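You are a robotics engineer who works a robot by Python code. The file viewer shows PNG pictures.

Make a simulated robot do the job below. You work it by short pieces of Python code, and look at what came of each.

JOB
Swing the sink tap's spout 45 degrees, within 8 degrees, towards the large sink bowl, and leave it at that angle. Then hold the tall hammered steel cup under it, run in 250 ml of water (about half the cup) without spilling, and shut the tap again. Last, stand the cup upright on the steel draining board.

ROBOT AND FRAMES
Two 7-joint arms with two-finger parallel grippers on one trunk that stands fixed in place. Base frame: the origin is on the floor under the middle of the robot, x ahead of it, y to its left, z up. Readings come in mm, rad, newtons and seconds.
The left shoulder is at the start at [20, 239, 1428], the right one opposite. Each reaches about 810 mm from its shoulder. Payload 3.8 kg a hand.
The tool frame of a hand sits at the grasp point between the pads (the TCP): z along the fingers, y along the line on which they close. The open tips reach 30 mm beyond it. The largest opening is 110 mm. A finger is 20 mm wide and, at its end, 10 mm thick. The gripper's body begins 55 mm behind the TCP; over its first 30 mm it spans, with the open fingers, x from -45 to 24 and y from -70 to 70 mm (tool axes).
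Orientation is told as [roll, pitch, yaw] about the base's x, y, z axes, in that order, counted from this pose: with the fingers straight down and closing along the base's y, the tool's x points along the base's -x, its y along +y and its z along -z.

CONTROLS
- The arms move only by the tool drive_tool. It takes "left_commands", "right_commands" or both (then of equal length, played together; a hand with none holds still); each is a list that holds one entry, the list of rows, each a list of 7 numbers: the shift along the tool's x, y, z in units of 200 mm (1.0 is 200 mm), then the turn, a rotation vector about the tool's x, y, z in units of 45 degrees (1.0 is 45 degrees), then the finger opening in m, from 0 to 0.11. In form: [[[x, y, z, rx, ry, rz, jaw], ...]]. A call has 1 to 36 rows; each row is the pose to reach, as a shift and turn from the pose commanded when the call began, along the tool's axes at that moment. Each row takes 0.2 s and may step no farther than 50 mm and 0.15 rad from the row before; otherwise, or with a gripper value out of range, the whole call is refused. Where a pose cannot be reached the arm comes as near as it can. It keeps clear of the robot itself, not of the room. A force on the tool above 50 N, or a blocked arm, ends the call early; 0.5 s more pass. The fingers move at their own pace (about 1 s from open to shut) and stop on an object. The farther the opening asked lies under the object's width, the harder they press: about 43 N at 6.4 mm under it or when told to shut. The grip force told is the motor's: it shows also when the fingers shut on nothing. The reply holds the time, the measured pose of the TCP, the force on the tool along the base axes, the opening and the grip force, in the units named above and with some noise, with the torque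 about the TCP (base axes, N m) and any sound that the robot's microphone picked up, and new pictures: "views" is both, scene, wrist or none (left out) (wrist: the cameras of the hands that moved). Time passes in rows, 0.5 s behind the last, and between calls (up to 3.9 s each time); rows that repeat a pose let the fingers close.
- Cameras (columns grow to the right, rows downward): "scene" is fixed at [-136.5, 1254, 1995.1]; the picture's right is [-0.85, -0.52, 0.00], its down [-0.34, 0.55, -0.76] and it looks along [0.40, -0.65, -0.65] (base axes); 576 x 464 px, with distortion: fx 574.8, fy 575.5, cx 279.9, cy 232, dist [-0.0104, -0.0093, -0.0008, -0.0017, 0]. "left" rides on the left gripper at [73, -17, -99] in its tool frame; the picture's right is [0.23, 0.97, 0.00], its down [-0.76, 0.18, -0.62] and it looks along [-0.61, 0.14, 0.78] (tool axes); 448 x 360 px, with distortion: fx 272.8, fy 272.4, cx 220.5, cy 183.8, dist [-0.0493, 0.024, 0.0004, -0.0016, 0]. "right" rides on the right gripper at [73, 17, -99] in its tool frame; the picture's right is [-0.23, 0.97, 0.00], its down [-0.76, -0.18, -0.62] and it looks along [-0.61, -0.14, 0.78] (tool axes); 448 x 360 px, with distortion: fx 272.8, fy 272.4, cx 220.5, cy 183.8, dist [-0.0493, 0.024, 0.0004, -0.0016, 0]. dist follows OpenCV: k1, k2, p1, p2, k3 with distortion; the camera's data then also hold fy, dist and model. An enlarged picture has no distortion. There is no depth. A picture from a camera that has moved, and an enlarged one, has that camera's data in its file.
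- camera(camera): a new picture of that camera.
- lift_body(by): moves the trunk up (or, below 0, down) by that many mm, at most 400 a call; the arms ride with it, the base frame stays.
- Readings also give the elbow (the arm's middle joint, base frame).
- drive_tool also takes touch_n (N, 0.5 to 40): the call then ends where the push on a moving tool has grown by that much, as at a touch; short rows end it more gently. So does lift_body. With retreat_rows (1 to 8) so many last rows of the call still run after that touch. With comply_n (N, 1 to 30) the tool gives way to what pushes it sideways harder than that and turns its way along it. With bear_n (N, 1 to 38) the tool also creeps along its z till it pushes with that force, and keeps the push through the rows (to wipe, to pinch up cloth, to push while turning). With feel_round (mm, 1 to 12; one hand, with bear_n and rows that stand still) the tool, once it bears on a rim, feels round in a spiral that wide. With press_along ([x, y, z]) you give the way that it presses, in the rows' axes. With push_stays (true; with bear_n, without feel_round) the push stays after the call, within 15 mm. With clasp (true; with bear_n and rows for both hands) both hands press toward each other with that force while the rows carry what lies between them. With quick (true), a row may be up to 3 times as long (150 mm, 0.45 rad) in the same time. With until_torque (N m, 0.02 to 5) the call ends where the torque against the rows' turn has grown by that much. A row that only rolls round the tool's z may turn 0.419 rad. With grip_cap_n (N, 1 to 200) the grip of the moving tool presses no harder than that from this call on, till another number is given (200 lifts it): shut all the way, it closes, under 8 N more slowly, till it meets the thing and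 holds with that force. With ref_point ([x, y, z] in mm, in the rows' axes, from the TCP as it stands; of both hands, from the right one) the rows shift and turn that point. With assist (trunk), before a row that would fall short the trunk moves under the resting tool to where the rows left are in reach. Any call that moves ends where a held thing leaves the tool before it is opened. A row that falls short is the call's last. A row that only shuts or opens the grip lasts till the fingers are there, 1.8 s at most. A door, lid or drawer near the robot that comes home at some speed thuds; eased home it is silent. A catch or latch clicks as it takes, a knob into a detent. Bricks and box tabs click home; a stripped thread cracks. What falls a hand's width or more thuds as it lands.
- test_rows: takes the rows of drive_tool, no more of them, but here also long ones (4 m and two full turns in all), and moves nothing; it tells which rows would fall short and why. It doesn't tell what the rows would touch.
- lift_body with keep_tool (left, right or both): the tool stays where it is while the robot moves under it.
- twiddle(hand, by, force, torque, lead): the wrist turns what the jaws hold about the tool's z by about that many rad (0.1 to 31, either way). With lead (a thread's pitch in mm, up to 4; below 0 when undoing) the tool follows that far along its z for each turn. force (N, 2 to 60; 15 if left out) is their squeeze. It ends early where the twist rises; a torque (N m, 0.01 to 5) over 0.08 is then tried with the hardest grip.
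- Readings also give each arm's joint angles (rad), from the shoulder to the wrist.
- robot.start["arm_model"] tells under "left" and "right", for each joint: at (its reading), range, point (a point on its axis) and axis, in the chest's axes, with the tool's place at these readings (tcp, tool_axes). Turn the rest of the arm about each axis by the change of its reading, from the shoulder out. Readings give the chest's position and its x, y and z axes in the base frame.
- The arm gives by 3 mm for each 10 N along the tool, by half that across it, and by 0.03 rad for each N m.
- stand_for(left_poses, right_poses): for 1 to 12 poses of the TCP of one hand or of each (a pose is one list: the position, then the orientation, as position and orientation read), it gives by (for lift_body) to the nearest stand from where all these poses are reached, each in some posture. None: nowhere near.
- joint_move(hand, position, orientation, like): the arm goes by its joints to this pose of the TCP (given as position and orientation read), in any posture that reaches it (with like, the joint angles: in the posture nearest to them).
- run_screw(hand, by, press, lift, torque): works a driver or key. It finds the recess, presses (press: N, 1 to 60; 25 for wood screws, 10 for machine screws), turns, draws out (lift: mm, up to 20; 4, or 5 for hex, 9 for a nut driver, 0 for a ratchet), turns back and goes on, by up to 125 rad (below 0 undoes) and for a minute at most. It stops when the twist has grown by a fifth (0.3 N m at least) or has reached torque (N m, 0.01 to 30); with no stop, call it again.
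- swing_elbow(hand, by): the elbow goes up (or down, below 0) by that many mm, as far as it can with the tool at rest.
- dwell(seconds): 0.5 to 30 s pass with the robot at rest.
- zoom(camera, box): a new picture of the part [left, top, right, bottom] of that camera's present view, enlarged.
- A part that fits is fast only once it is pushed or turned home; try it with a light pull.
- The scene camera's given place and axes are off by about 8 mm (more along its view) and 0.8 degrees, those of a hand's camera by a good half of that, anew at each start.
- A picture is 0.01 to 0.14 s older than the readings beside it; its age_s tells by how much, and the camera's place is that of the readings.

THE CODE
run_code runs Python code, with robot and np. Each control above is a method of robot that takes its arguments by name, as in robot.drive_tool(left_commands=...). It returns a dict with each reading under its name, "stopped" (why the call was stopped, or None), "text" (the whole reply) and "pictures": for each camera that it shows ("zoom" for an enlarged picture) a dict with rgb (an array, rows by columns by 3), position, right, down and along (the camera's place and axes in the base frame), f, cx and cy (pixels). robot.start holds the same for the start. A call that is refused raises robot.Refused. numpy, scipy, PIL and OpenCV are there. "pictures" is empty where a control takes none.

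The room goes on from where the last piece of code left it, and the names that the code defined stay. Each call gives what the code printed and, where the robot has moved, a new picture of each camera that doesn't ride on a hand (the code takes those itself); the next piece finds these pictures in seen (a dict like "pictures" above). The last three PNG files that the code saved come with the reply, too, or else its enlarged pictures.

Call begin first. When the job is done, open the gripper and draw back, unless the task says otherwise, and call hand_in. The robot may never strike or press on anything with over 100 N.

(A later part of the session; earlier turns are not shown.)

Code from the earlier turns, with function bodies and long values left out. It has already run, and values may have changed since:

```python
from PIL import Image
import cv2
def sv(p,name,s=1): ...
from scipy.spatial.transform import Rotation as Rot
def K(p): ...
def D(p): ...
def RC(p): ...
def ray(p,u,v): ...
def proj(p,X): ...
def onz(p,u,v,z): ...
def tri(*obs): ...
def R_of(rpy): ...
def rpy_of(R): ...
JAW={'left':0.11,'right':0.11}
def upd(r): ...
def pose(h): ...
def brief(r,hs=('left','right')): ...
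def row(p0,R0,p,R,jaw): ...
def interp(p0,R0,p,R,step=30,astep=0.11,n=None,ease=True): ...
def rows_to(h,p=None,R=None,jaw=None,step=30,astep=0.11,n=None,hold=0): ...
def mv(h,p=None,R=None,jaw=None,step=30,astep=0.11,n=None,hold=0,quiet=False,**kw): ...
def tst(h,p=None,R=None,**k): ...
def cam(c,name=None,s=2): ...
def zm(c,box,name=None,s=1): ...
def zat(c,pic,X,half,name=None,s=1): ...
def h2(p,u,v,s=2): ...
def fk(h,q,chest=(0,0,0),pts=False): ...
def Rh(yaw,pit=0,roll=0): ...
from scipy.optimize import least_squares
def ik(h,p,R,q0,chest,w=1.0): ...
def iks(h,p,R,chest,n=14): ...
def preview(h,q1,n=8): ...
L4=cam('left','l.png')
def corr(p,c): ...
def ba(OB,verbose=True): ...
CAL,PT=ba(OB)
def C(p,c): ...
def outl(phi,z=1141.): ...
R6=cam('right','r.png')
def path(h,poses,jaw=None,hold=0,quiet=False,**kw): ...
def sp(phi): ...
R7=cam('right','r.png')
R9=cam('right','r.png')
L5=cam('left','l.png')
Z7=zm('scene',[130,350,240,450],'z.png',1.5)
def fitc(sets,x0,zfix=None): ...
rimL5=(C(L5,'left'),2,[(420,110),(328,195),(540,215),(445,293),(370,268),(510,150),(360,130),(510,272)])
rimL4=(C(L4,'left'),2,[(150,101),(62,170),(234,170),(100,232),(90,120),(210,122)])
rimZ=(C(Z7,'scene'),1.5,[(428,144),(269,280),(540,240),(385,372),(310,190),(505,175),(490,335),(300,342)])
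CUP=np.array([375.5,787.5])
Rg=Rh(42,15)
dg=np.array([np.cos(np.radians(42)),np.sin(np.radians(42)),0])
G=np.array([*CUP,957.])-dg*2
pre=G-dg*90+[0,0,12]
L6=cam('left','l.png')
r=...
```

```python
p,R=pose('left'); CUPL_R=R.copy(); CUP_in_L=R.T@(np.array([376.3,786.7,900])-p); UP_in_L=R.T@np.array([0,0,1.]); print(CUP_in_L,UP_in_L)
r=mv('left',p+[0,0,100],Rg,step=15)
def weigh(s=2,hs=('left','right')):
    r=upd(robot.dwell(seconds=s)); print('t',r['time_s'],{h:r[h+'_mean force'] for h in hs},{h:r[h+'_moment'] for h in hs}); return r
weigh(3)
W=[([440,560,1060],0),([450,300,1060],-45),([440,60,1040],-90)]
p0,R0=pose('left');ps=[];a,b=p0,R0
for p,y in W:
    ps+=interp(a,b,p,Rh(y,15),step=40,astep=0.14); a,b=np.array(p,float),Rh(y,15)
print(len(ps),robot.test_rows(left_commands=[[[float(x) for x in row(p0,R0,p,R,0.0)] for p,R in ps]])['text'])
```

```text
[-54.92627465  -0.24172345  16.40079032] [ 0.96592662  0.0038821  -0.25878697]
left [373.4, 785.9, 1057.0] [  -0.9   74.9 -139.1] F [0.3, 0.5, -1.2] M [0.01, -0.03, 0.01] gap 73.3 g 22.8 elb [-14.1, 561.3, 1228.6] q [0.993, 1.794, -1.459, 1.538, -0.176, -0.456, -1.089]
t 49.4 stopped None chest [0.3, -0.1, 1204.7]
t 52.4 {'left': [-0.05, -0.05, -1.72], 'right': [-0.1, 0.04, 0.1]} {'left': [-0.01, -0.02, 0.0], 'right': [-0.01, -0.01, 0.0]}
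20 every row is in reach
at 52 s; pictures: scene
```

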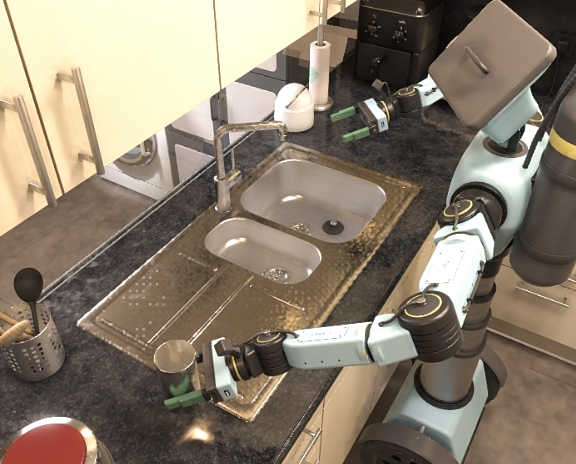

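```python
tst('right',[440,-90,1125],Rh(90,25))
r=mv('right',[440,-90,1125],Rh(90,25),jaw=0.11)
for p,y in W:
    r=mv('left',p,Rh(y,15),step=25,astep=0.08)
    if r['stopped']: break
R10=cam('right','r.png')
```

```text
every row is in reach
right [438.5, -90.1, 1124.9] [ -0.5  64.7 -90.1] F [0.0, -0.2, 0.9] M [0.02, 0.0, 0.02] gap 109.4 g 0.0 elb [238.0, -443.2, 1328.8] q [2.178, 0.75, -2.4, 1.85, 0.209, 0.665, -1.763]
t 54.5 stopped None chest [0.4, -0.1, 1204.8]
left [439.7, 559.7, 1059.8] [   0.7   74.9 -179.3] F [-0.2, 0.1, -1.6] M [0.0, 0.01, -0.03] gap 73.3 g 21.9 elb [-21.4, 559.1, 1213.4] q [1.278, 1.798, -1.639, 1.897, -0.794, -0.14, -0.794]
t 56.9 stopped None chest [0.5, 0.0, 1204.7]
left [450.9, 301.0, 1061.3] [  0.5  75.2 135.3] F [-1.2, 0.6, -2.1] M [0.04, 0.04, 0.01] gap 73.3 g 21.6 elb [71.8, 558.2, 1210.5] q [2.162, 1.482, -2.515, 2.059, 0.201, 0.216, -1.958]
t 59.5 stopped None chest [0.6, -0.1, 1205.1]
left [440.6, 60.5, 1038.7] [ 0.2 74.8 90.5] F [0.2, 0.1, -0.8] M [-0.01, -0.04, -0.01] gap 73.1 g 22.5 elb [263.6, 448.7, 1214.4] q [1.674, 0.791, -2.079, 1.782, 0.175, 0.579, -1.972]
t 61.9 stopped None chest [-1.4, 0.7, 1202.9]
at 62 s; pictures: scene, r.png
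```

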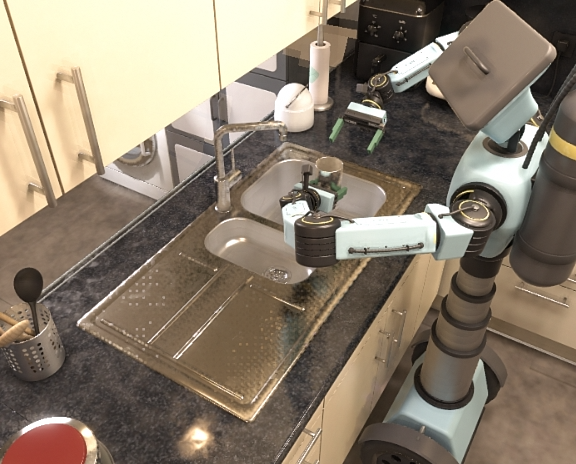

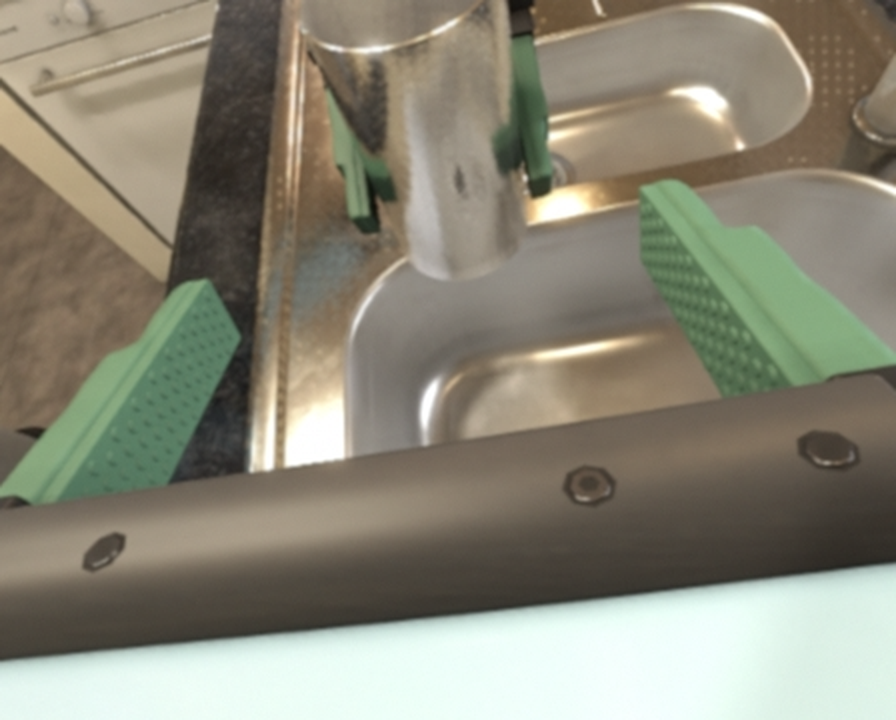

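```python
p,R=pose('left'); base=p+R@CUP_in_L; up=R@UP_in_L; print(base,up)
GR=base+up*111-np.array([0,2,0]); RR=Rh(90,25)
r=mv('right',GR+[0,-75,20],RR,step=15)
R11=cam('right')
def draw(pic,c,circles,name,s=2):
    im=cv2.resize(pic['rgb'],None,fx=s,fy=s,interpolation=cv2.INTER_CUBIC).copy()
    for ctr,rad in circles:
        a=np.linspace(0,2*np.pi,36,endpoint=False)
        for u,v in proj(C(pic,c),np.array(ctr)+rad*np.c_[np.cos(a),np.sin(a),0*a]):
            if abs(u)<3000 and abs(v)<3000: cv2.circle(im,(int((u+.5)*s),int((v+.5)*s)),2,(255,0,0),-1)
    Image.fromarray(im).save(name)
draw(R11,'right',[(base,36),(base+up*139,38)],'r.png')
```

```text
[440.80444881  59.04674895 981.39566978] [-0.00308086 -0.00304336  0.99999062]
right [442.0, -18.9, 1112.6] [ -0.2  64.8 -90.2] F [-0.3, 0.4, 0.4] M [-0.01, 0.01, -0.02] gap 109.4 g 0.1 elb [276.3, -410.9, 1307.9] q [2.026, 0.625, -2.222, 1.829, 0.154, 0.501, -1.672]
t 63.3 stopped None chest [0.9, 0.4, 1205.7]
at 63 s; pictures: scene, r.png
```

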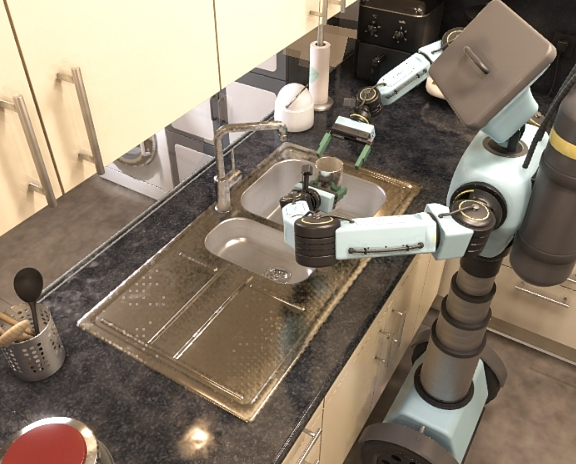

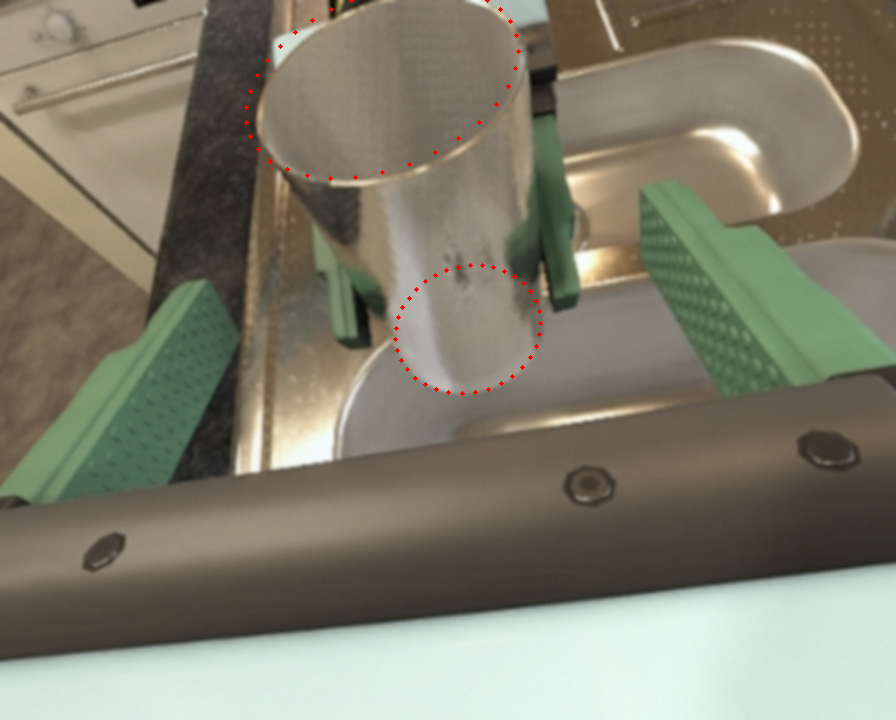

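```python
GR=base+up*109+np.array([0.8,-2,0])
r=mv('right',GR,RR,step=12,touch_n=4)
if r['stopped'] is None:
    r=mv('right',GR,RR,jaw=0.0,hold=7,grip_cap_n=32); brief(r,['left'])
R12=cam('right','r.png')
zm('scene',[280,130,380,210],'z.png',1.5)
```

```text
right [442.2, 57.0, 1090.2] [  0.6  65.  -89.3] F [-0.2, -0.7, 0.3] M [0.0, 0.0, 0.0] gap 109.4 g 0.0 elb [307.3, -357.6, 1289.4] q [1.904, 0.449, -2.121, 1.761, 0.159, 0.36, -1.66]
t 66.9 stopped None chest [1.0, 0.7, 1205.7]
right [440.7, 56.6, 1090.7] [ -0.7  65.3 -91. ] F [1.0, -0.5, -0.3] M [0.07, -0.02, 0.01] gap 74.3 g 25.1 elb [309.5, -355.6, 1285.8] q [1.904, 0.452, -2.119, 1.766, 0.162, 0.354, -1.653]
t 68.6 stopped None chest [0.9, 0.5, 1205.7]
left [442.0, 60.6, 1037.9] [ 0.  74.9 90.4] F [0.1, -0.3, -1.9] M [0.0, -0.02, -0.01] gap 73.2 g 22.3 elb [263.6, 448.7, 1214.4] q [1.672, 0.791, -2.077, 1.782, 0.175, 0.578, -1.974]
t 68.6 stopped None chest [0.9, 0.5, 1205.7]
at 69 s; pictures: scene, r.png, z.png
```

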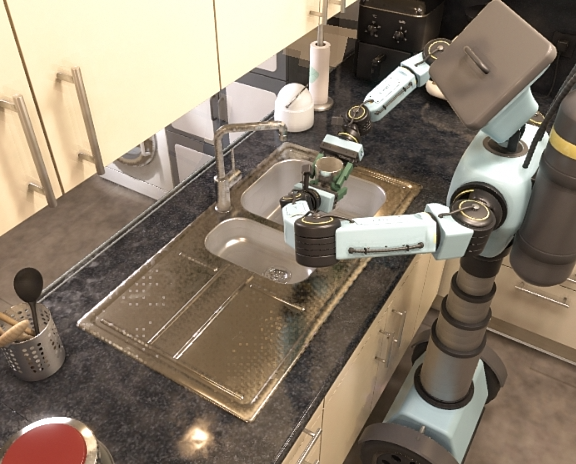

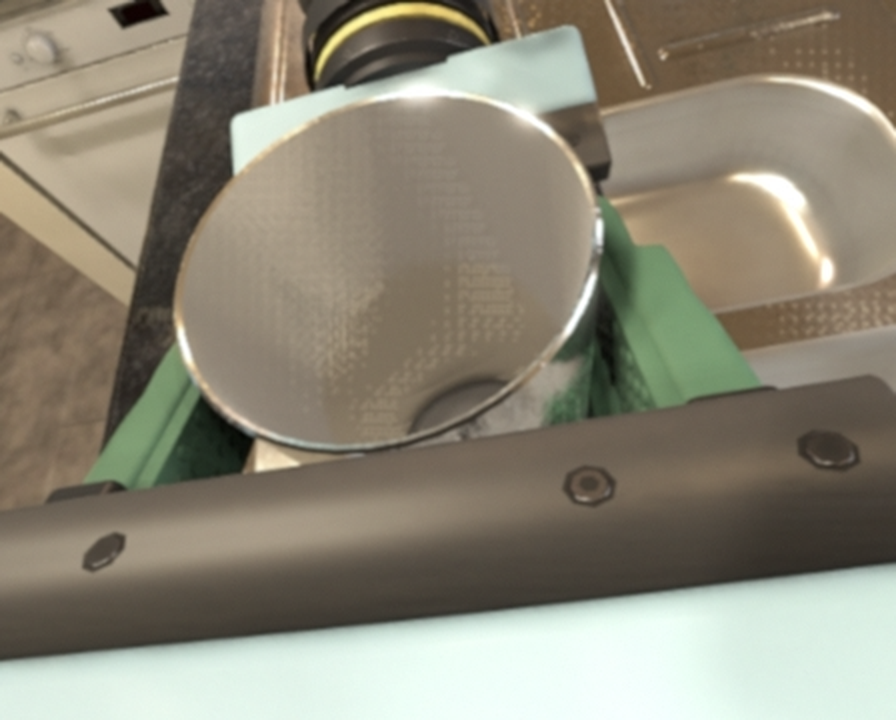

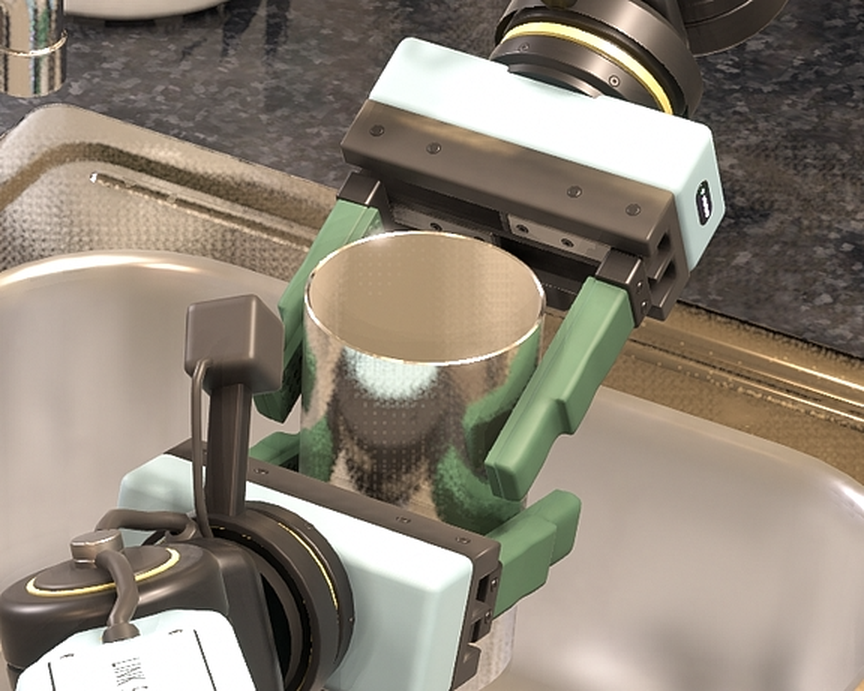

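```python
weigh(1)
pl,Rl=pose('left'); pr,Rr=pose('right'); base=pl+Rl@CUP_in_L; up=Rl@UP_in_L
HO=dict(pl=pl,Rl=Rl,pr=pr,Rr=Rr)
CUP_in_R=Rr.T@(base-pr); UP_in_R=Rr.T@up; print(CUP_in_R,UP_in_R)
r=mv('left',jaw=0.11,hold=4)
r=mv('left',pl+[0,110,15],Rl,step=15)
weigh(3)
R13=cam('right'); pr,Rr=pose('right'); b=pr+Rr@CUP_in_R;u=Rr@UP_in_R
draw(R13,'right',[(b+u*3,33),(b+u*137,38)],'r.png'); print(b,u)
```

```text
t 69.6 {'left': [-0.31, 0.08, -2.05], 'right': [0.01, 0.07, 0.28]} {'left': [0.02, -0.01, -0.02], 'right': [-0.01, -0.01, 0.01]}
[-98.98497336   2.08801085  48.25285978] [ 0.90731697 -0.00887408 -0.42035363]
left [442.1, 60.6, 1037.9] [ 0.1 74.9 90.4] F [0.9, -0.4, -0.4] M [0.01, 0.0, -0.02] gap 110.0 g 0.0 elb [263.6, 448.7, 1214.4] q [1.672, 0.791, -2.077, 1.78, 0.175, 0.578, -1.974]
t 71.2 stopped None chest [0.9, 0.6, 1205.7]
left [440.7, 170.1, 1054.7] [ 0.  74.9 90.4] F [0.1, 0.3, -0.2] M [0.02, -0.01, 0.0] gap 110.0 g 0.1 elb [212.0, 501.4, 1228.6] q [1.742, 1.016, -2.145, 1.726, 0.056, 0.846, -1.923]
t 73.2 stopped None chest [-0.1, -0.3, 1210.7]
t 76.2 {'left': [-0.07, 0.1, -0.08], 'right': [-0.12, 0.16, 0.04]} {'left': [0.04, 0.0, 0.0], 'right': [0.0, 0.0, -0.02]}
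[442.35021483  59.19177779 980.59732315] [-0.00386533 -0.00205989  0.99999041]
at 76 s; pictures: scene, r.png
```

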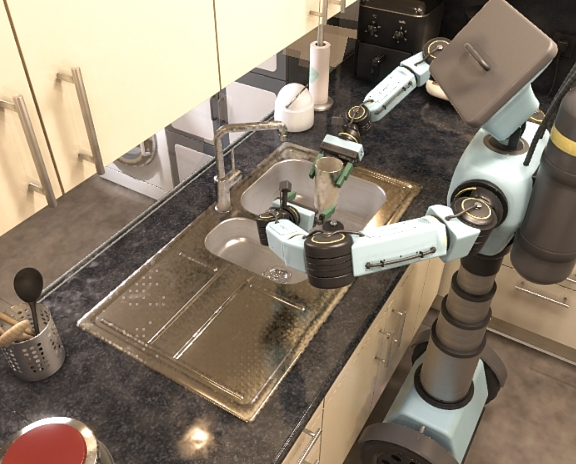

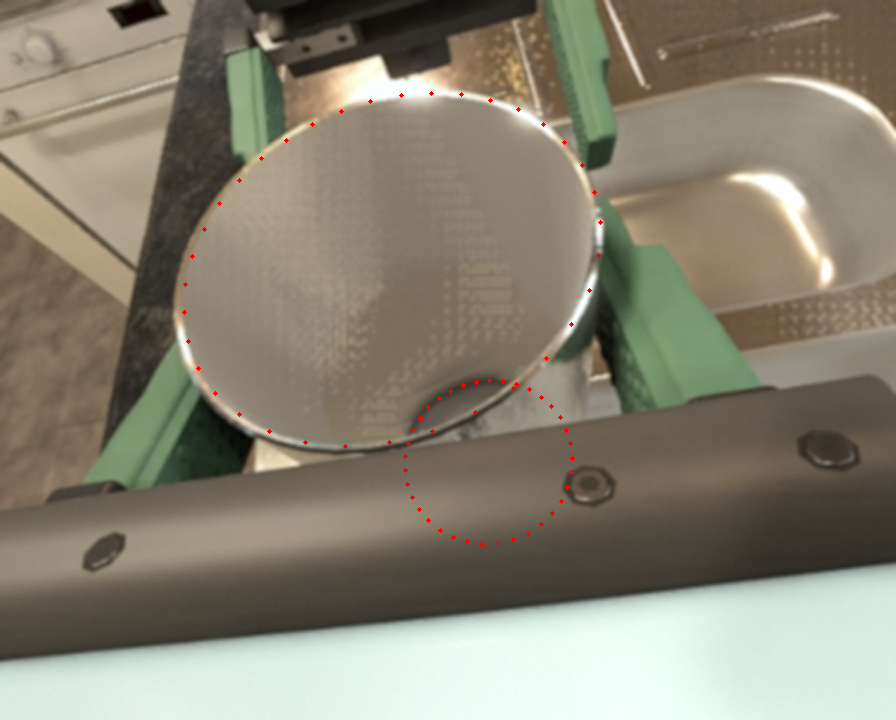

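```python
pr,Rr=pose('right')
r=mv('right',pr+[10,-40,15],Rh(80,25),step=12,hold=3)
print(r['text'])
r=weigh(3); print(r['text'])
zm('scene',[270,110,400,230],'z.png',1.5)
```

```text
right [450.1, 15.4, 1106.2] [  0.4  65.  -99.6] F [-0.2, 0.3, -1.6] M [-0.01, 0.0, 0.04] gap 74.3 g 25.8 elb [290.0, -396.9, 1304.9] q [1.967, 0.578, -2.155, 1.899, 0.166, 0.201, -1.611]
t 77.7 stopped None chest [0.0, -0.5, 1210.7]
time_s: 77.7
left_position: [441.0, 169.8, 1054.5]
left_orientation: [0.002, 1.307, 1.578]
left_contact_force: [-0.8, -0.1, -0.2]
left_mean force: [-0.16, -0.09, 0.4]
left_moment: [-0.01, 0.02, -0.02]
left_finger_gap: 110.0
left_grip_force: 0.1
left_joint angles: [1.742, 1.014, -2.145, 1.724, 0.056, 0.846, -1.923]
left_elbow: [211.5, 499.3, 1227.8]
right_position: [450.1, 15.4, 1106.2]
right_orientation: [0.007, 1.135, -1.738]
right_contact_force: [-0.2, 0.3, -1.6]
right_mean force: [-0.71, 0.15, -1.58]
right_moment: [-0.01, 0.0, 0.04]
right_finger_gap: 74.3
right_grip_force: 25.8
right_joint angles: [1.967, 0.578, -2.155, 1.899, 0.166, 0.201, -1.611]
right_elbow: [290.0, -396.9, 1304.9]
right joints allow a turn about the tool's z of: [5.411, -2.618]
trunk travel left (down, up): [-308.0, 262.0]
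chest position: [0.0, -0.5, 1210.7]
chest axes: [[1.0, 0.0, -0.0001], [0.0, 1.0, 0.0001], [0.0001, -0.0001, 1.0]]
t 80.7 {'left': [-0.02, -0.02, -0.11], 'right': [0.08, 0.16, -1.4]} {'left': [-0.02, 0.0, -0.01], 'right': [-0.01, 0.0, -0.01]}
time_s: 80.7
left_position: [441.0, 169.9, 1054.5]
left_orientation: [0.0, 1.307, 1.578]
left_contact_force: [0.7, -0.3, 0.2]
left_mean force: [-0.02, -0.02, -0.11]
left_moment: [-0.02, 0.0, -0.01]
left_finger_gap: 110.0
left_grip_force: 0.0
left_joint angles: [1.742, 1.014, -2.145, 1.724, 0.056, 0.846, -1.923]
left_elbow: [211.5, 499.3, 1227.8]
right_position: [450.2, 15.6, 1105.9]
right_orientation: [0.007, 1.135, -1.738]
right_contact_force: [-0.5, -0.3, -1.3]
right_mean force: [0.08, 0.16, -1.4]
right_moment: [-0.01, 0.0, -0.01]
right_finger_gap: 74.3
right_grip_force: 25.4
right_joint angles: [1.967, 0.576, -2.155, 1.897, 0.164, 0.201, -1.611]
right_elbow: [286.9, -396.2, 1305.9]
trunk travel left (down, up): [-308.0, 262.0]
chest position: [0.0, -0.4, 1210.7]
chest axes: [[1.0, 0.0, -0.0001], [0.0, 1.0, 0.0], [0.0001, 0.0, 1.0]]
at 81 s; pictures: scene, z.png
```

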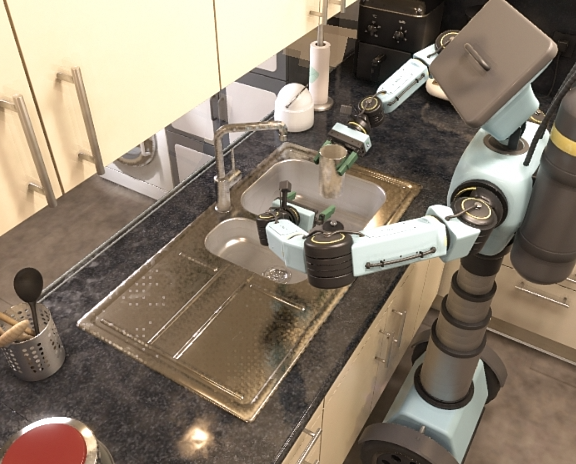

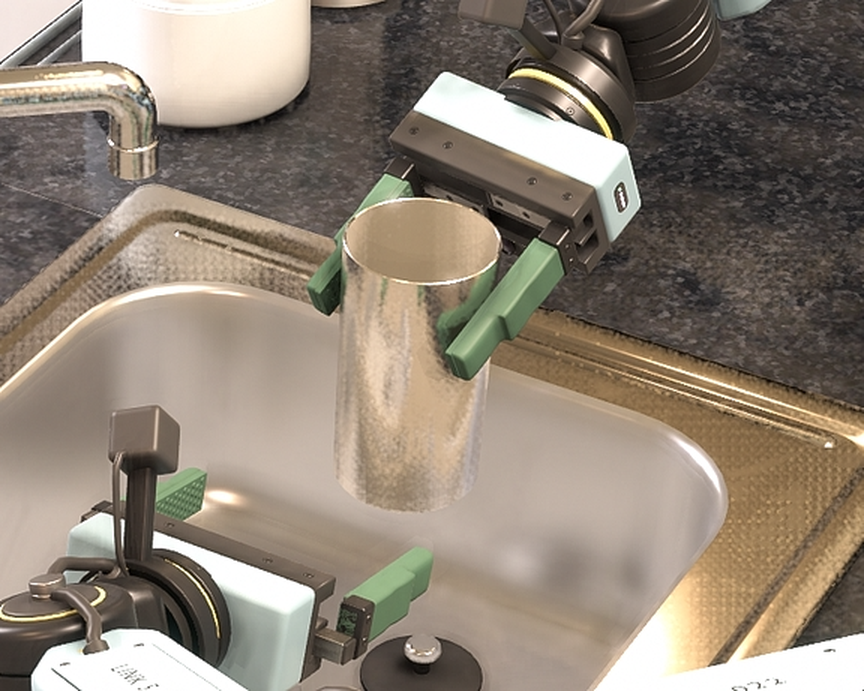

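```python
RL=Rh(-35,2); LEV=np.array([750.5,82,1062.])
tst('left',[590,215,1068],RL)
r=mv('left',[590,215,1068],RL,jaw=0.028,step=25,astep=0.09)
L8=cam('left'); L8z=zat('left',L8,[750,95,1035],70,'l0.png',2)
tst('left',LEV-RL[:,2]*18,RL)
r=mv('left',LEV-RL[:,2]*85,RL,step=15,touch_n=5)
L9=cam('left','l.png')
print(proj(C(L9,'left'),[PT['lever'],[750.5,82,1002],PT['btop']])*2, proj(C(L8z,'left'),[PT['lever'],[750.5,82,1002],PT['btop']])*2)
```

```text
every row is in reach
left [590.4, 214.1, 1067.4] [ -7.   87.9 137.8] F [-0.1, -1.0, -0.8] M [-0.03, -0.02, 0.05] gap 32.1 g 0.1 elb [180.3, 482.0, 1080.1] q [0.806, 0.941, -0.956, 1.74, 0.572, -0.08, -2.567]
t 83.4 stopped None chest [-0.0, -0.1, 1210.5]
every row is in reach
left [681.8, 131.7, 1065.3] [ -1.4  88.4 143.8] F [0.3, 0.6, -0.7] M [0.01, 0.0, -0.04] gap 28.0 g 0.0 elb [270.3, 397.4, 1082.6] q [1.044, 0.592, -1.124, 1.332, 0.534, -0.056, -2.555]
t 88.8 stopped None chest [0.1, -0.1, 1210.5]
[[456.53844887 168.01026837]
 [411.32460432 346.83939112]
 [255.89756689 359.05169012]] [[570.04738036  96.68661503]
 [462.97945253 523.70035787]
 [165.80847218 492.0401274 ]]
at 89 s; pictures: scene, l0.png, l.png
```

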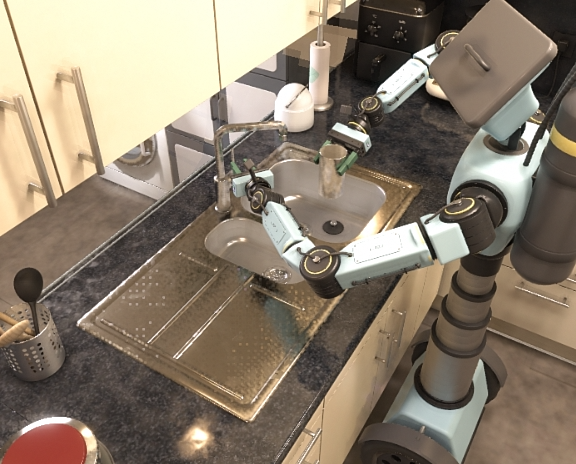

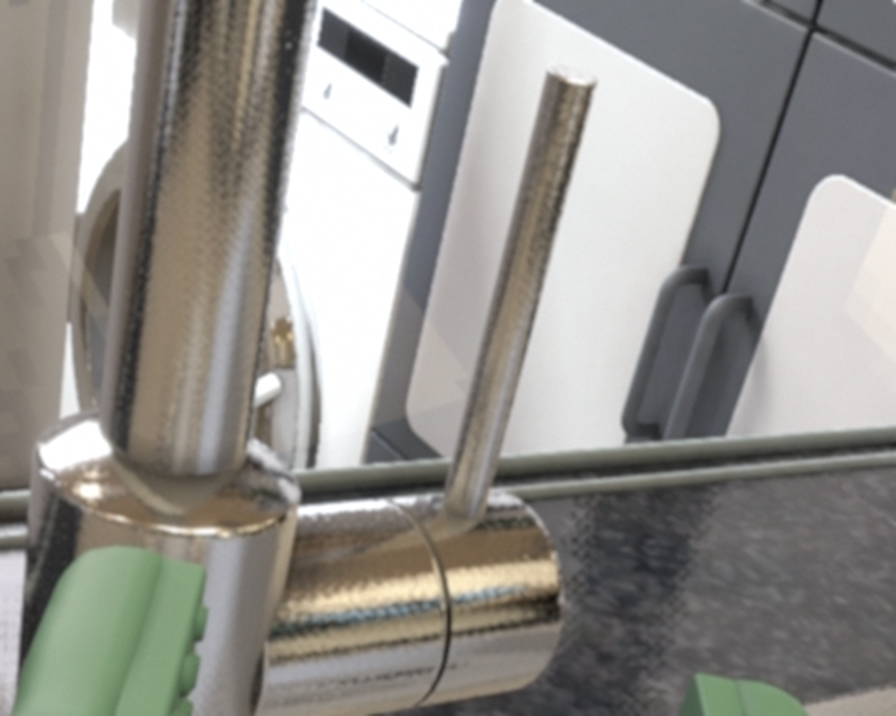

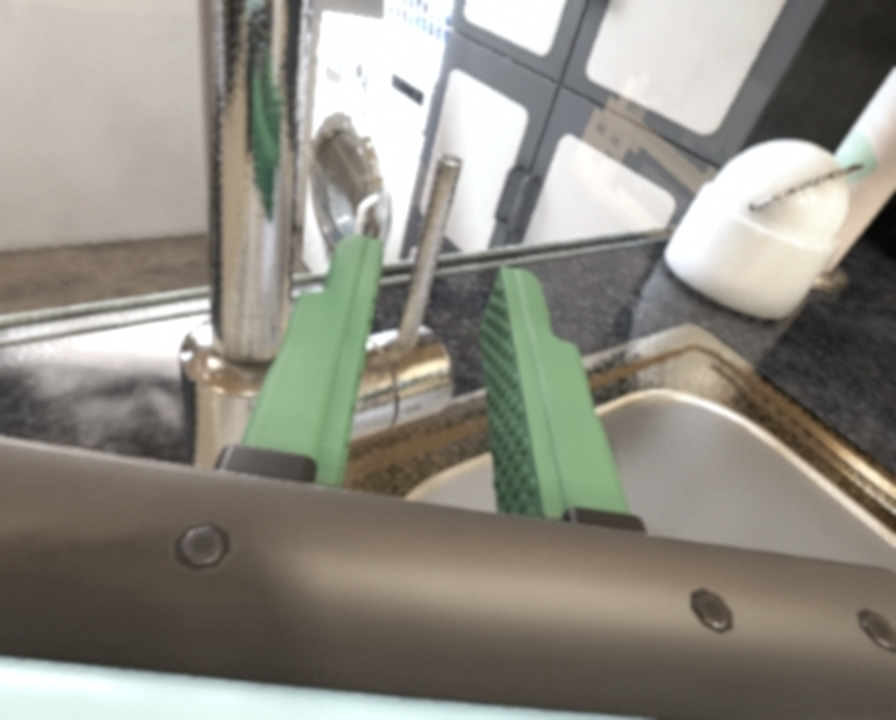

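```python
print(tri(h2(C(L8z,'left'),572,77),h2(C(L9,'left'),451,160),h2(C(R9,'right'),501,158),h2(C(R7,'right'),647,182),h2(C(R6,'right'),720,173)))
OUT=np.array([607.,26.5]); RF=Rh(65,25)
def tcp_for(rim,R): return np.array(rim,float)-R@(CUP_in_R+UP_in_R*137)
r=mv('right',tcp_for([480,5,1068],RF),RF,step=15)
tst('right',tcp_for([*OUT,1068],RF),RF)
r=mv('right',tcp_for([*OUT,1068],RF),RF,step=15,touch_n=5)
R14=cam('right'); pr,Rr=pose('right'); b=pr+Rr@CUP_in_R;u=Rr@UP_in_R; print(b,u,b+u*137)
draw(R14,'right',[([*OUT,1068],3),([*OUT,1000],3),(b+u*137,38)],'r.png')
Zs=zm('scene',[200,100,340,212],'z.png',1.5)
```

```text
(array([ 751.3,   82.2, 1078.3]), [2.1, 2.3, 0.9, 0.7, 2.6])
right [478.6, 3.4, 1040.2] [   0.3   64.9 -114.7] F [-0.5, 0.7, -1.9] M [-0.05, -0.02, 0.02] gap 74.3 g 25.6 elb [297.5, -397.0, 1243.0] q [1.744, 0.609, -2.072, 1.913, 0.119, -0.124, -1.632]
t 90.2 stopped None chest [0.2, -0.3, 1210.5]
every row is in reach
right [604.6, 24.4, 1042.3] [   0.3   65.  -114.6] F [0.7, -0.2, -2.8] M [0.0, 0.01, 0.01] gap 74.3 g 25.7 elb [331.4, -321.1, 1239.5] q [1.733, 0.33, -2.126, 1.297, 0.22, 0.253, -1.604]
t 96.0 stopped None chest [2.0, -0.3, 1203.4]
[607.52866982  25.20208202 932.2023035 ] [-0.00915291  0.00637518  0.99993779] [ 606.27472077   26.07548112 1069.19378056]
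at 96 s; pictures: scene, r.png, z.png
```

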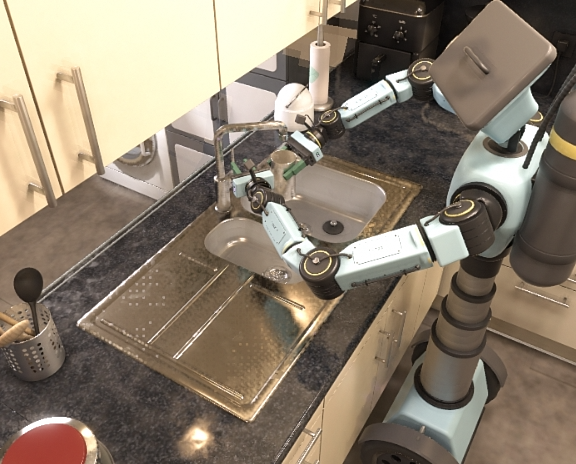

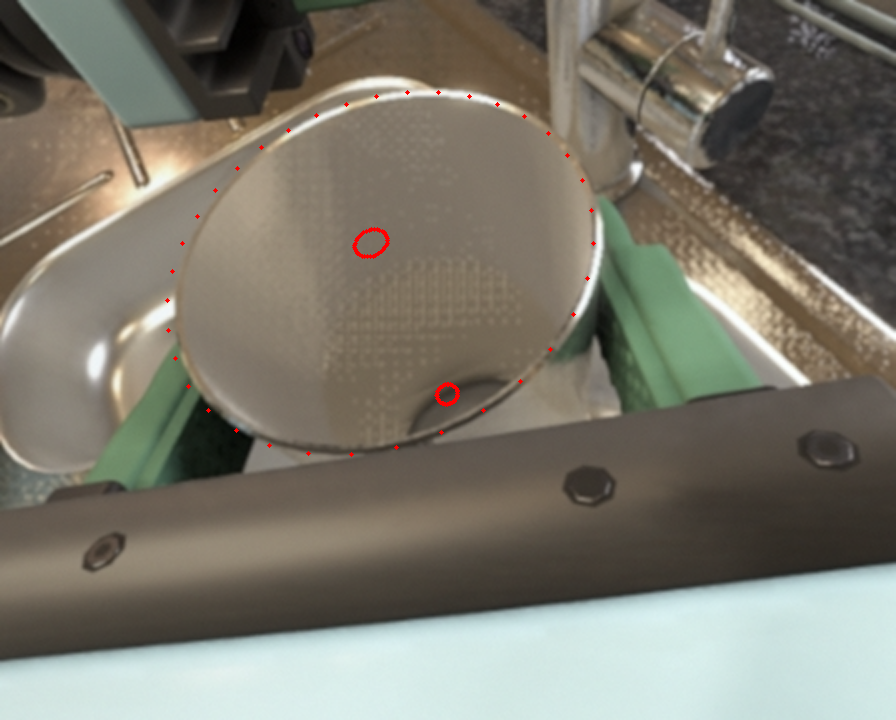

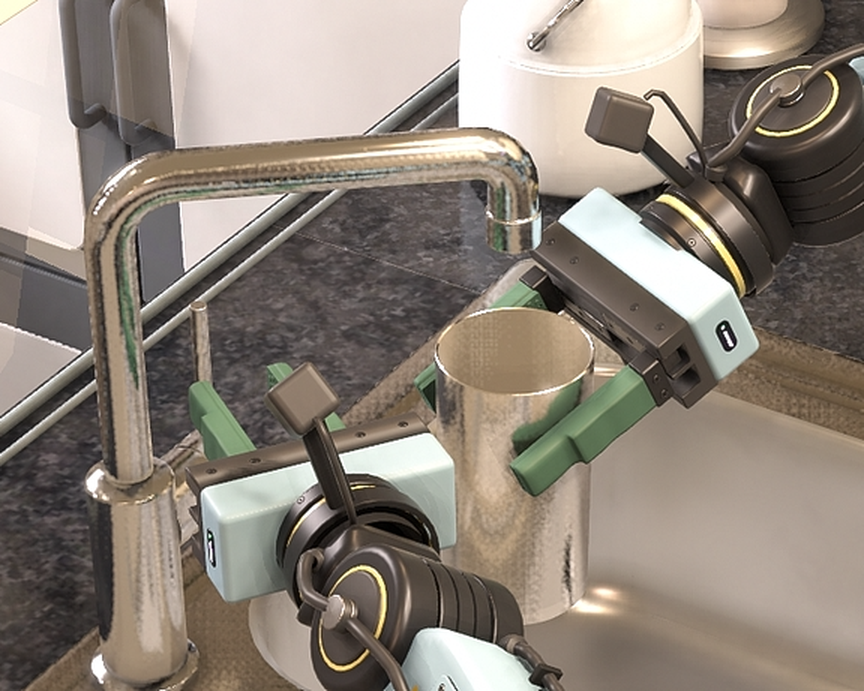

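```python
w0=weigh(8)
LEV=np.array([751.,82.3,1064.])
r=mv('left',LEV-RL[:,2]*17,RL,step=12,touch_n=4); brief(r,['right'])
L10=cam('left','l.png')
R15=cam('right')
zm('scene',[200,120,310,208],'z.png',1.5)
w1=weigh(4)
```

```text
t 104.0 {'left': [0.09, -0.02, -0.06], 'right': [-0.06, 0.06, -1.61]} {'left': [-0.01, -0.03, 0.03], 'right': [0.01, 0.0, 0.01]}
left [738.2, 92.1, 1064.4] [  4.2  87.9 149.4] F [0.0, -0.6, 0.1] M [-0.04, 0.03, -0.01] gap 28.0 g 0.0 elb [313.7, 332.4, 1106.2] q [1.243, 0.379, -1.354, 0.951, 0.581, 0.087, -2.454]
t 107.1 stopped None chest [0.1, -0.8, 1203.6]
right [605.0, 24.2, 1042.4] [   0.3   65.  -114.6] F [0.2, 0.2, -2.1] M [-0.03, 0.01, -0.01] gap 74.3 g 25.6 elb [331.4, -321.1, 1239.5] q [1.73, 0.33, -2.124, 1.295, 0.218, 0.253, -1.602]
t 107.1 stopped None chest [0.1, -0.8, 1203.6]
t 111.1 {'left': [0.17, -0.06, -0.07], 'right': [-0.02, 0.07, -1.55]} {'left': [0.02, 0.0, -0.02], 'right': [-0.01, 0.02, -0.01]}
at 111 s; pictures: scene, l.png, z.png
```

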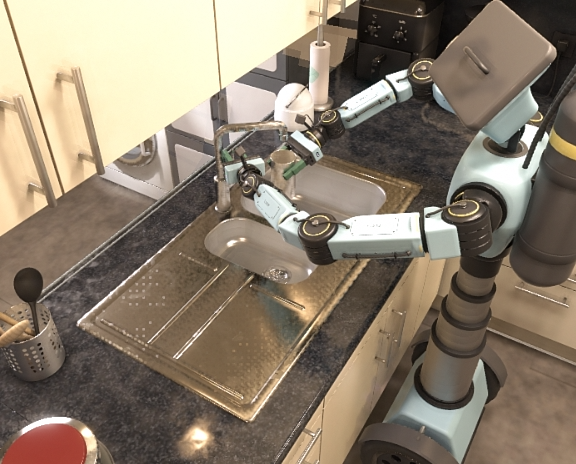

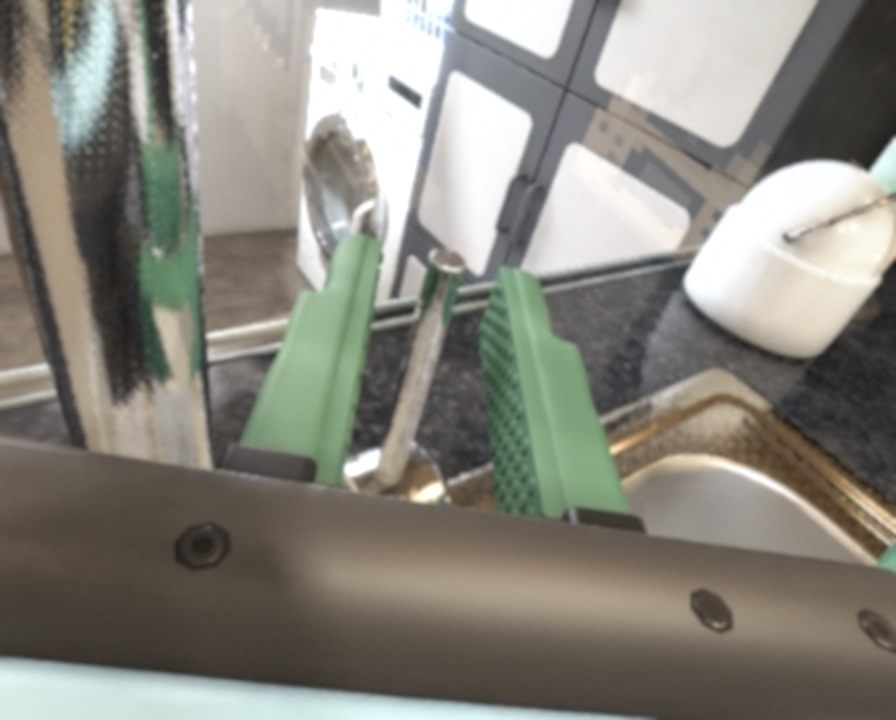

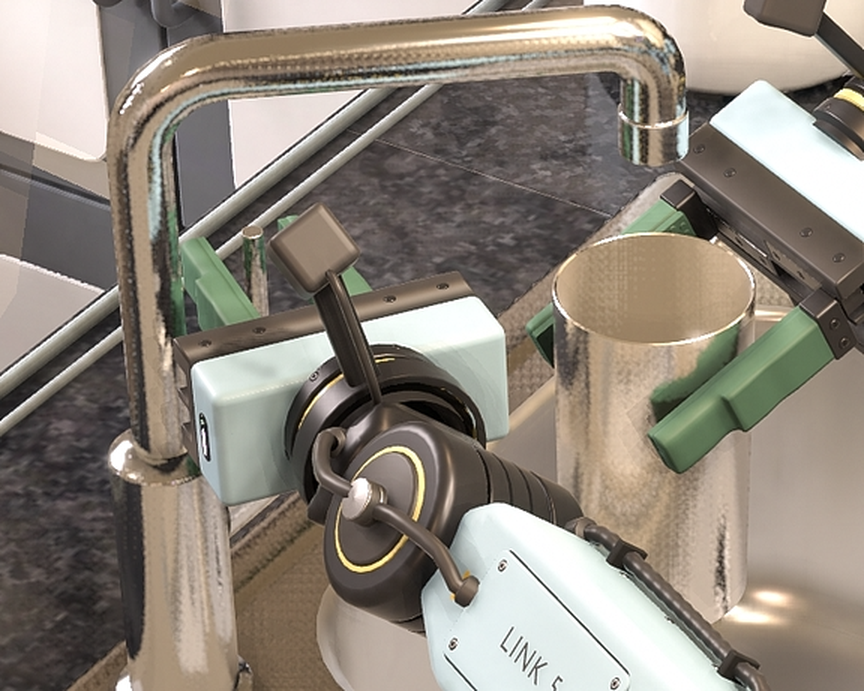

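```python
def still(h,n,jaw=None,**kw):
    j=JAW[h] if jaw is None else jaw; JAW[h]=j
    return upd(robot.drive_tool(**{h+'_commands':[[[0,0,0,0,0,0,j]]*n]},**kw))
r=still('left',8,jaw=0.0,grip_cap_n=14); brief(r,['left']); print(r['left_mean force'])
P0,RL0=pose('left'); CMD=[P0.copy(),RL0.copy()]
def lgo(poses,hold=0,**kw):
    rs=[[float(x) for x in row(CMD[0],CMD[1],p,R,JAW['left'])] for p,R in poses]; rs+=[rs[-1]]*hold
    r=upd(robot.drive_tool(left_commands=[rs],**kw))
    if r['stopped'] is None: CMD[:]=[np.array(poses[-1][0]),np.array(poses[-1][1])]
    else: CMD[:]=list(pose('left'))
    return r
def show(r): print('t',r['time_s'],'d',(np.array(r['left_position'])-P0).round(1),'F',r.get('left_mean force',r['left_contact_force']),'M',r['left_moment'],'gap',r['left_finger_gap'],'W',r.get('right_mean force',r['right_contact_force']),r['stopped'])
PIV=np.array([751.,82.3,980.])
def lev(deg,ax,piv=PIV):
    Q=Rot.from_rotvec(np.radians(deg)*np.array(ax,float)).as_matrix(); return piv+Q@(P0-piv),Q@RL0
FWD=[0,-1,0];OUTW=[1,0,0]
print(lev(2,FWD)[0]-P0,lev(2,OUTW)[0]-P0)
r=lgo([lev(a,FWD) for a in (0.5,1,1.5,2)],hold=3,touch_n=9);show(r)
La=cam('left','l0.png');Ra=cam('right','r0.png')
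r=lgo([lev(0,FWD)],hold=3);show(r)
Rb_=cam('right','r.png')
```

```text
left [738.0, 92.4, 1064.0] [  0.5  87.9 145.5] F [1.2, 1.6, 0.7] M [0.05, -0.05, 0.04] gap 8.4 g 12.1 elb [314.9, 331.4, 1107.8] q [1.241, 0.38, -1.351, 0.953, 0.578, 0.084, -2.456]
t 114.3 stopped None chest [0.1, -0.5, 1203.6]
[0.4, 0.64, 0.09]
[-2.92363847  0.         -0.50486399] [ 0.         -2.93771037  0.30131439]
t 115.9 d [-4.1 -0.9 -1.3] F [1.7, 2.46, -0.21] M [0.08, -0.06, 0.07] gap 8.4 W [0.17, -0.05, -1.21] None
t 118.0 d [-0.9 -0.9 -0.3] F [-0.62, 2.72, 0.11] M [0.12, 0.03, 0.02] gap 8.4 W [-0.12, -0.05, -1.67] None
at 118 s; pictures: scene, l0.png, r0.png, r.png
```

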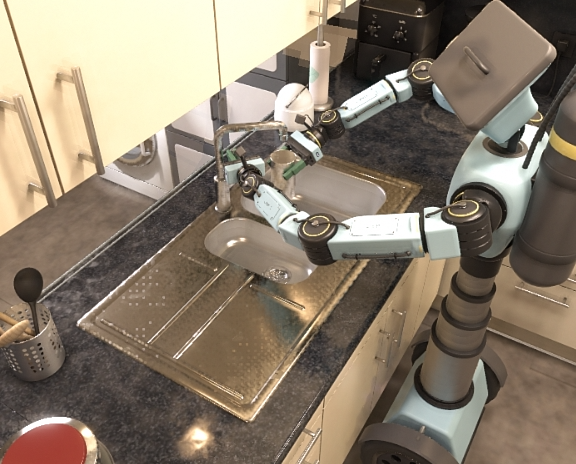

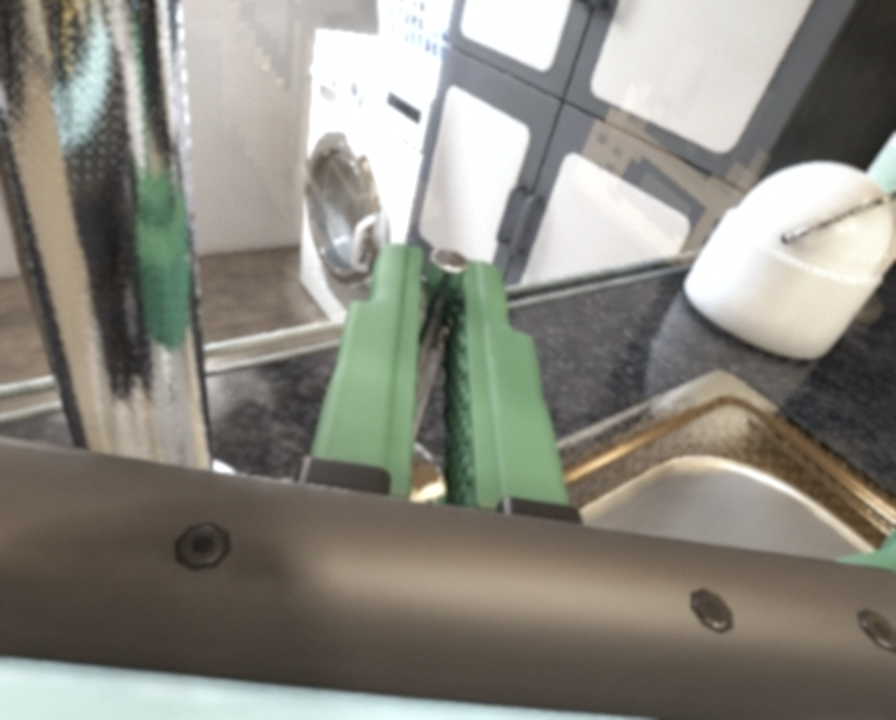

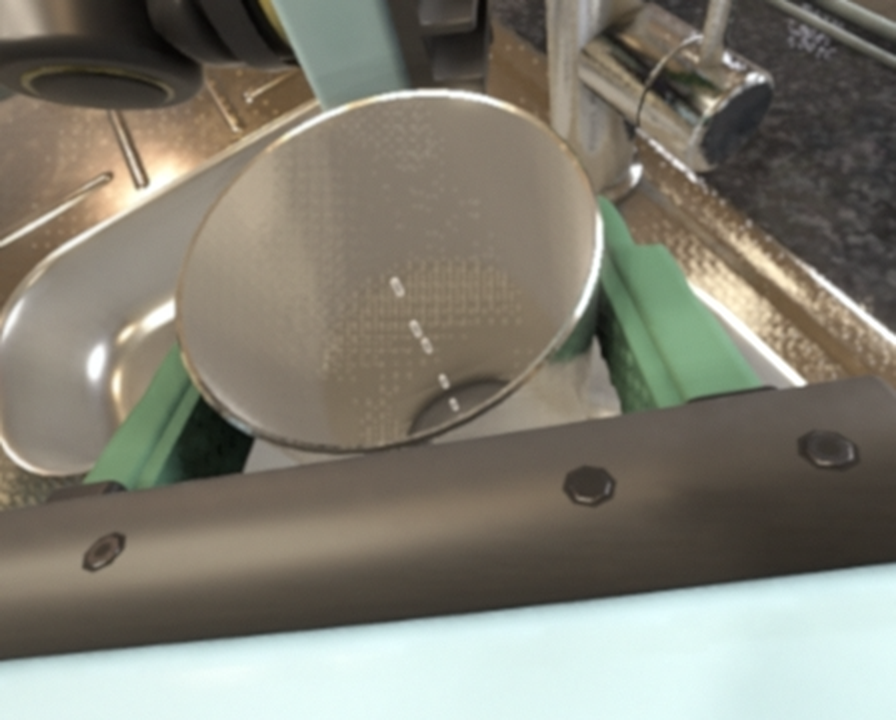

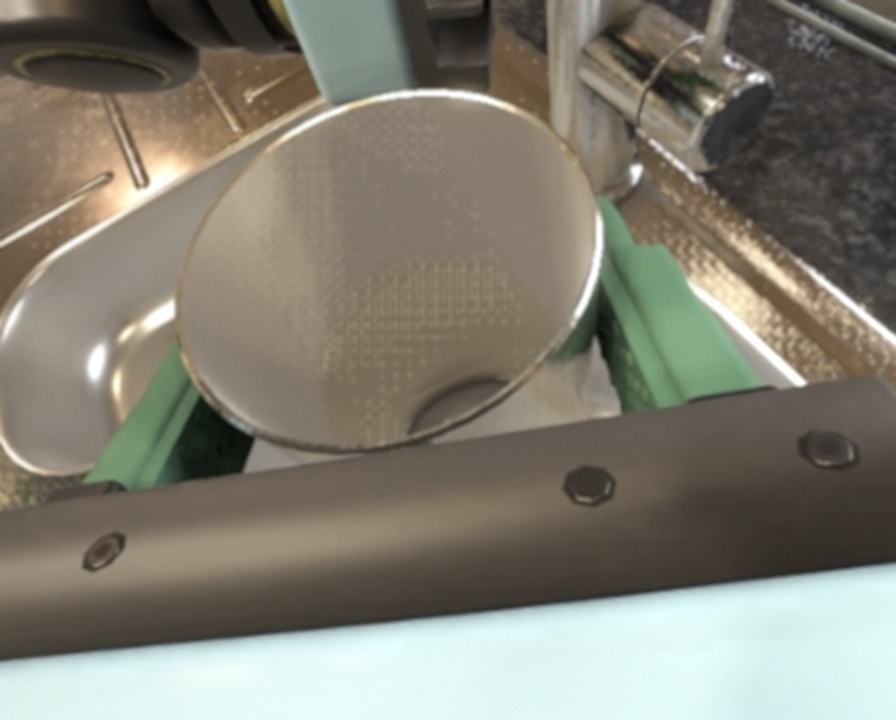

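```python
def pulse(deg,secs,pics=True):
    n=int(np.ceil(deg/3)); up_=[lev(a,FWD) for a in np.linspace(0,deg,n+1)[1:]]
    r=lgo(up_,hold=max(1,int(round(secs/0.2)))); show(r)
    a=cam('right') if pics else None
    dn=[lev(a,FWD) for a in np.linspace(deg,-0.8,n+1)[1:]]
    r=lgo(dn,hold=2); show(r)
    if pics: sv(a,'r0.png',2)
try:
    pulse(7,1.6)
except Exception as e:
    print(e); lgo([lev(-0.8,FWD)],hold=2)
weigh(5)
Rc=cam('right','r.png')
```

```text
t 120.4 d [-12.   -0.3  -3. ] F [1.16, 2.57, 0.08] M [0.04, 0.02, 0.0] gap 8.4 W [-0.01, 0.04, -1.61] None
t 121.8 d [-0.8 -0.7 -0.7] F [-1.86, 2.26, -0.48] M [0.14, -0.09, 0.01] gap 8.4 W [0.25, -0.21, -1.73] None
t 126.8 {'left': [-2.51, 2.31, 0.19], 'right': [0.02, 0.15, -1.92]} {'left': [0.2, -0.05, -0.02], 'right': [0.0, -0.02, 0.04]}
at 127 s; pictures: scene, r0.png, r.png
```

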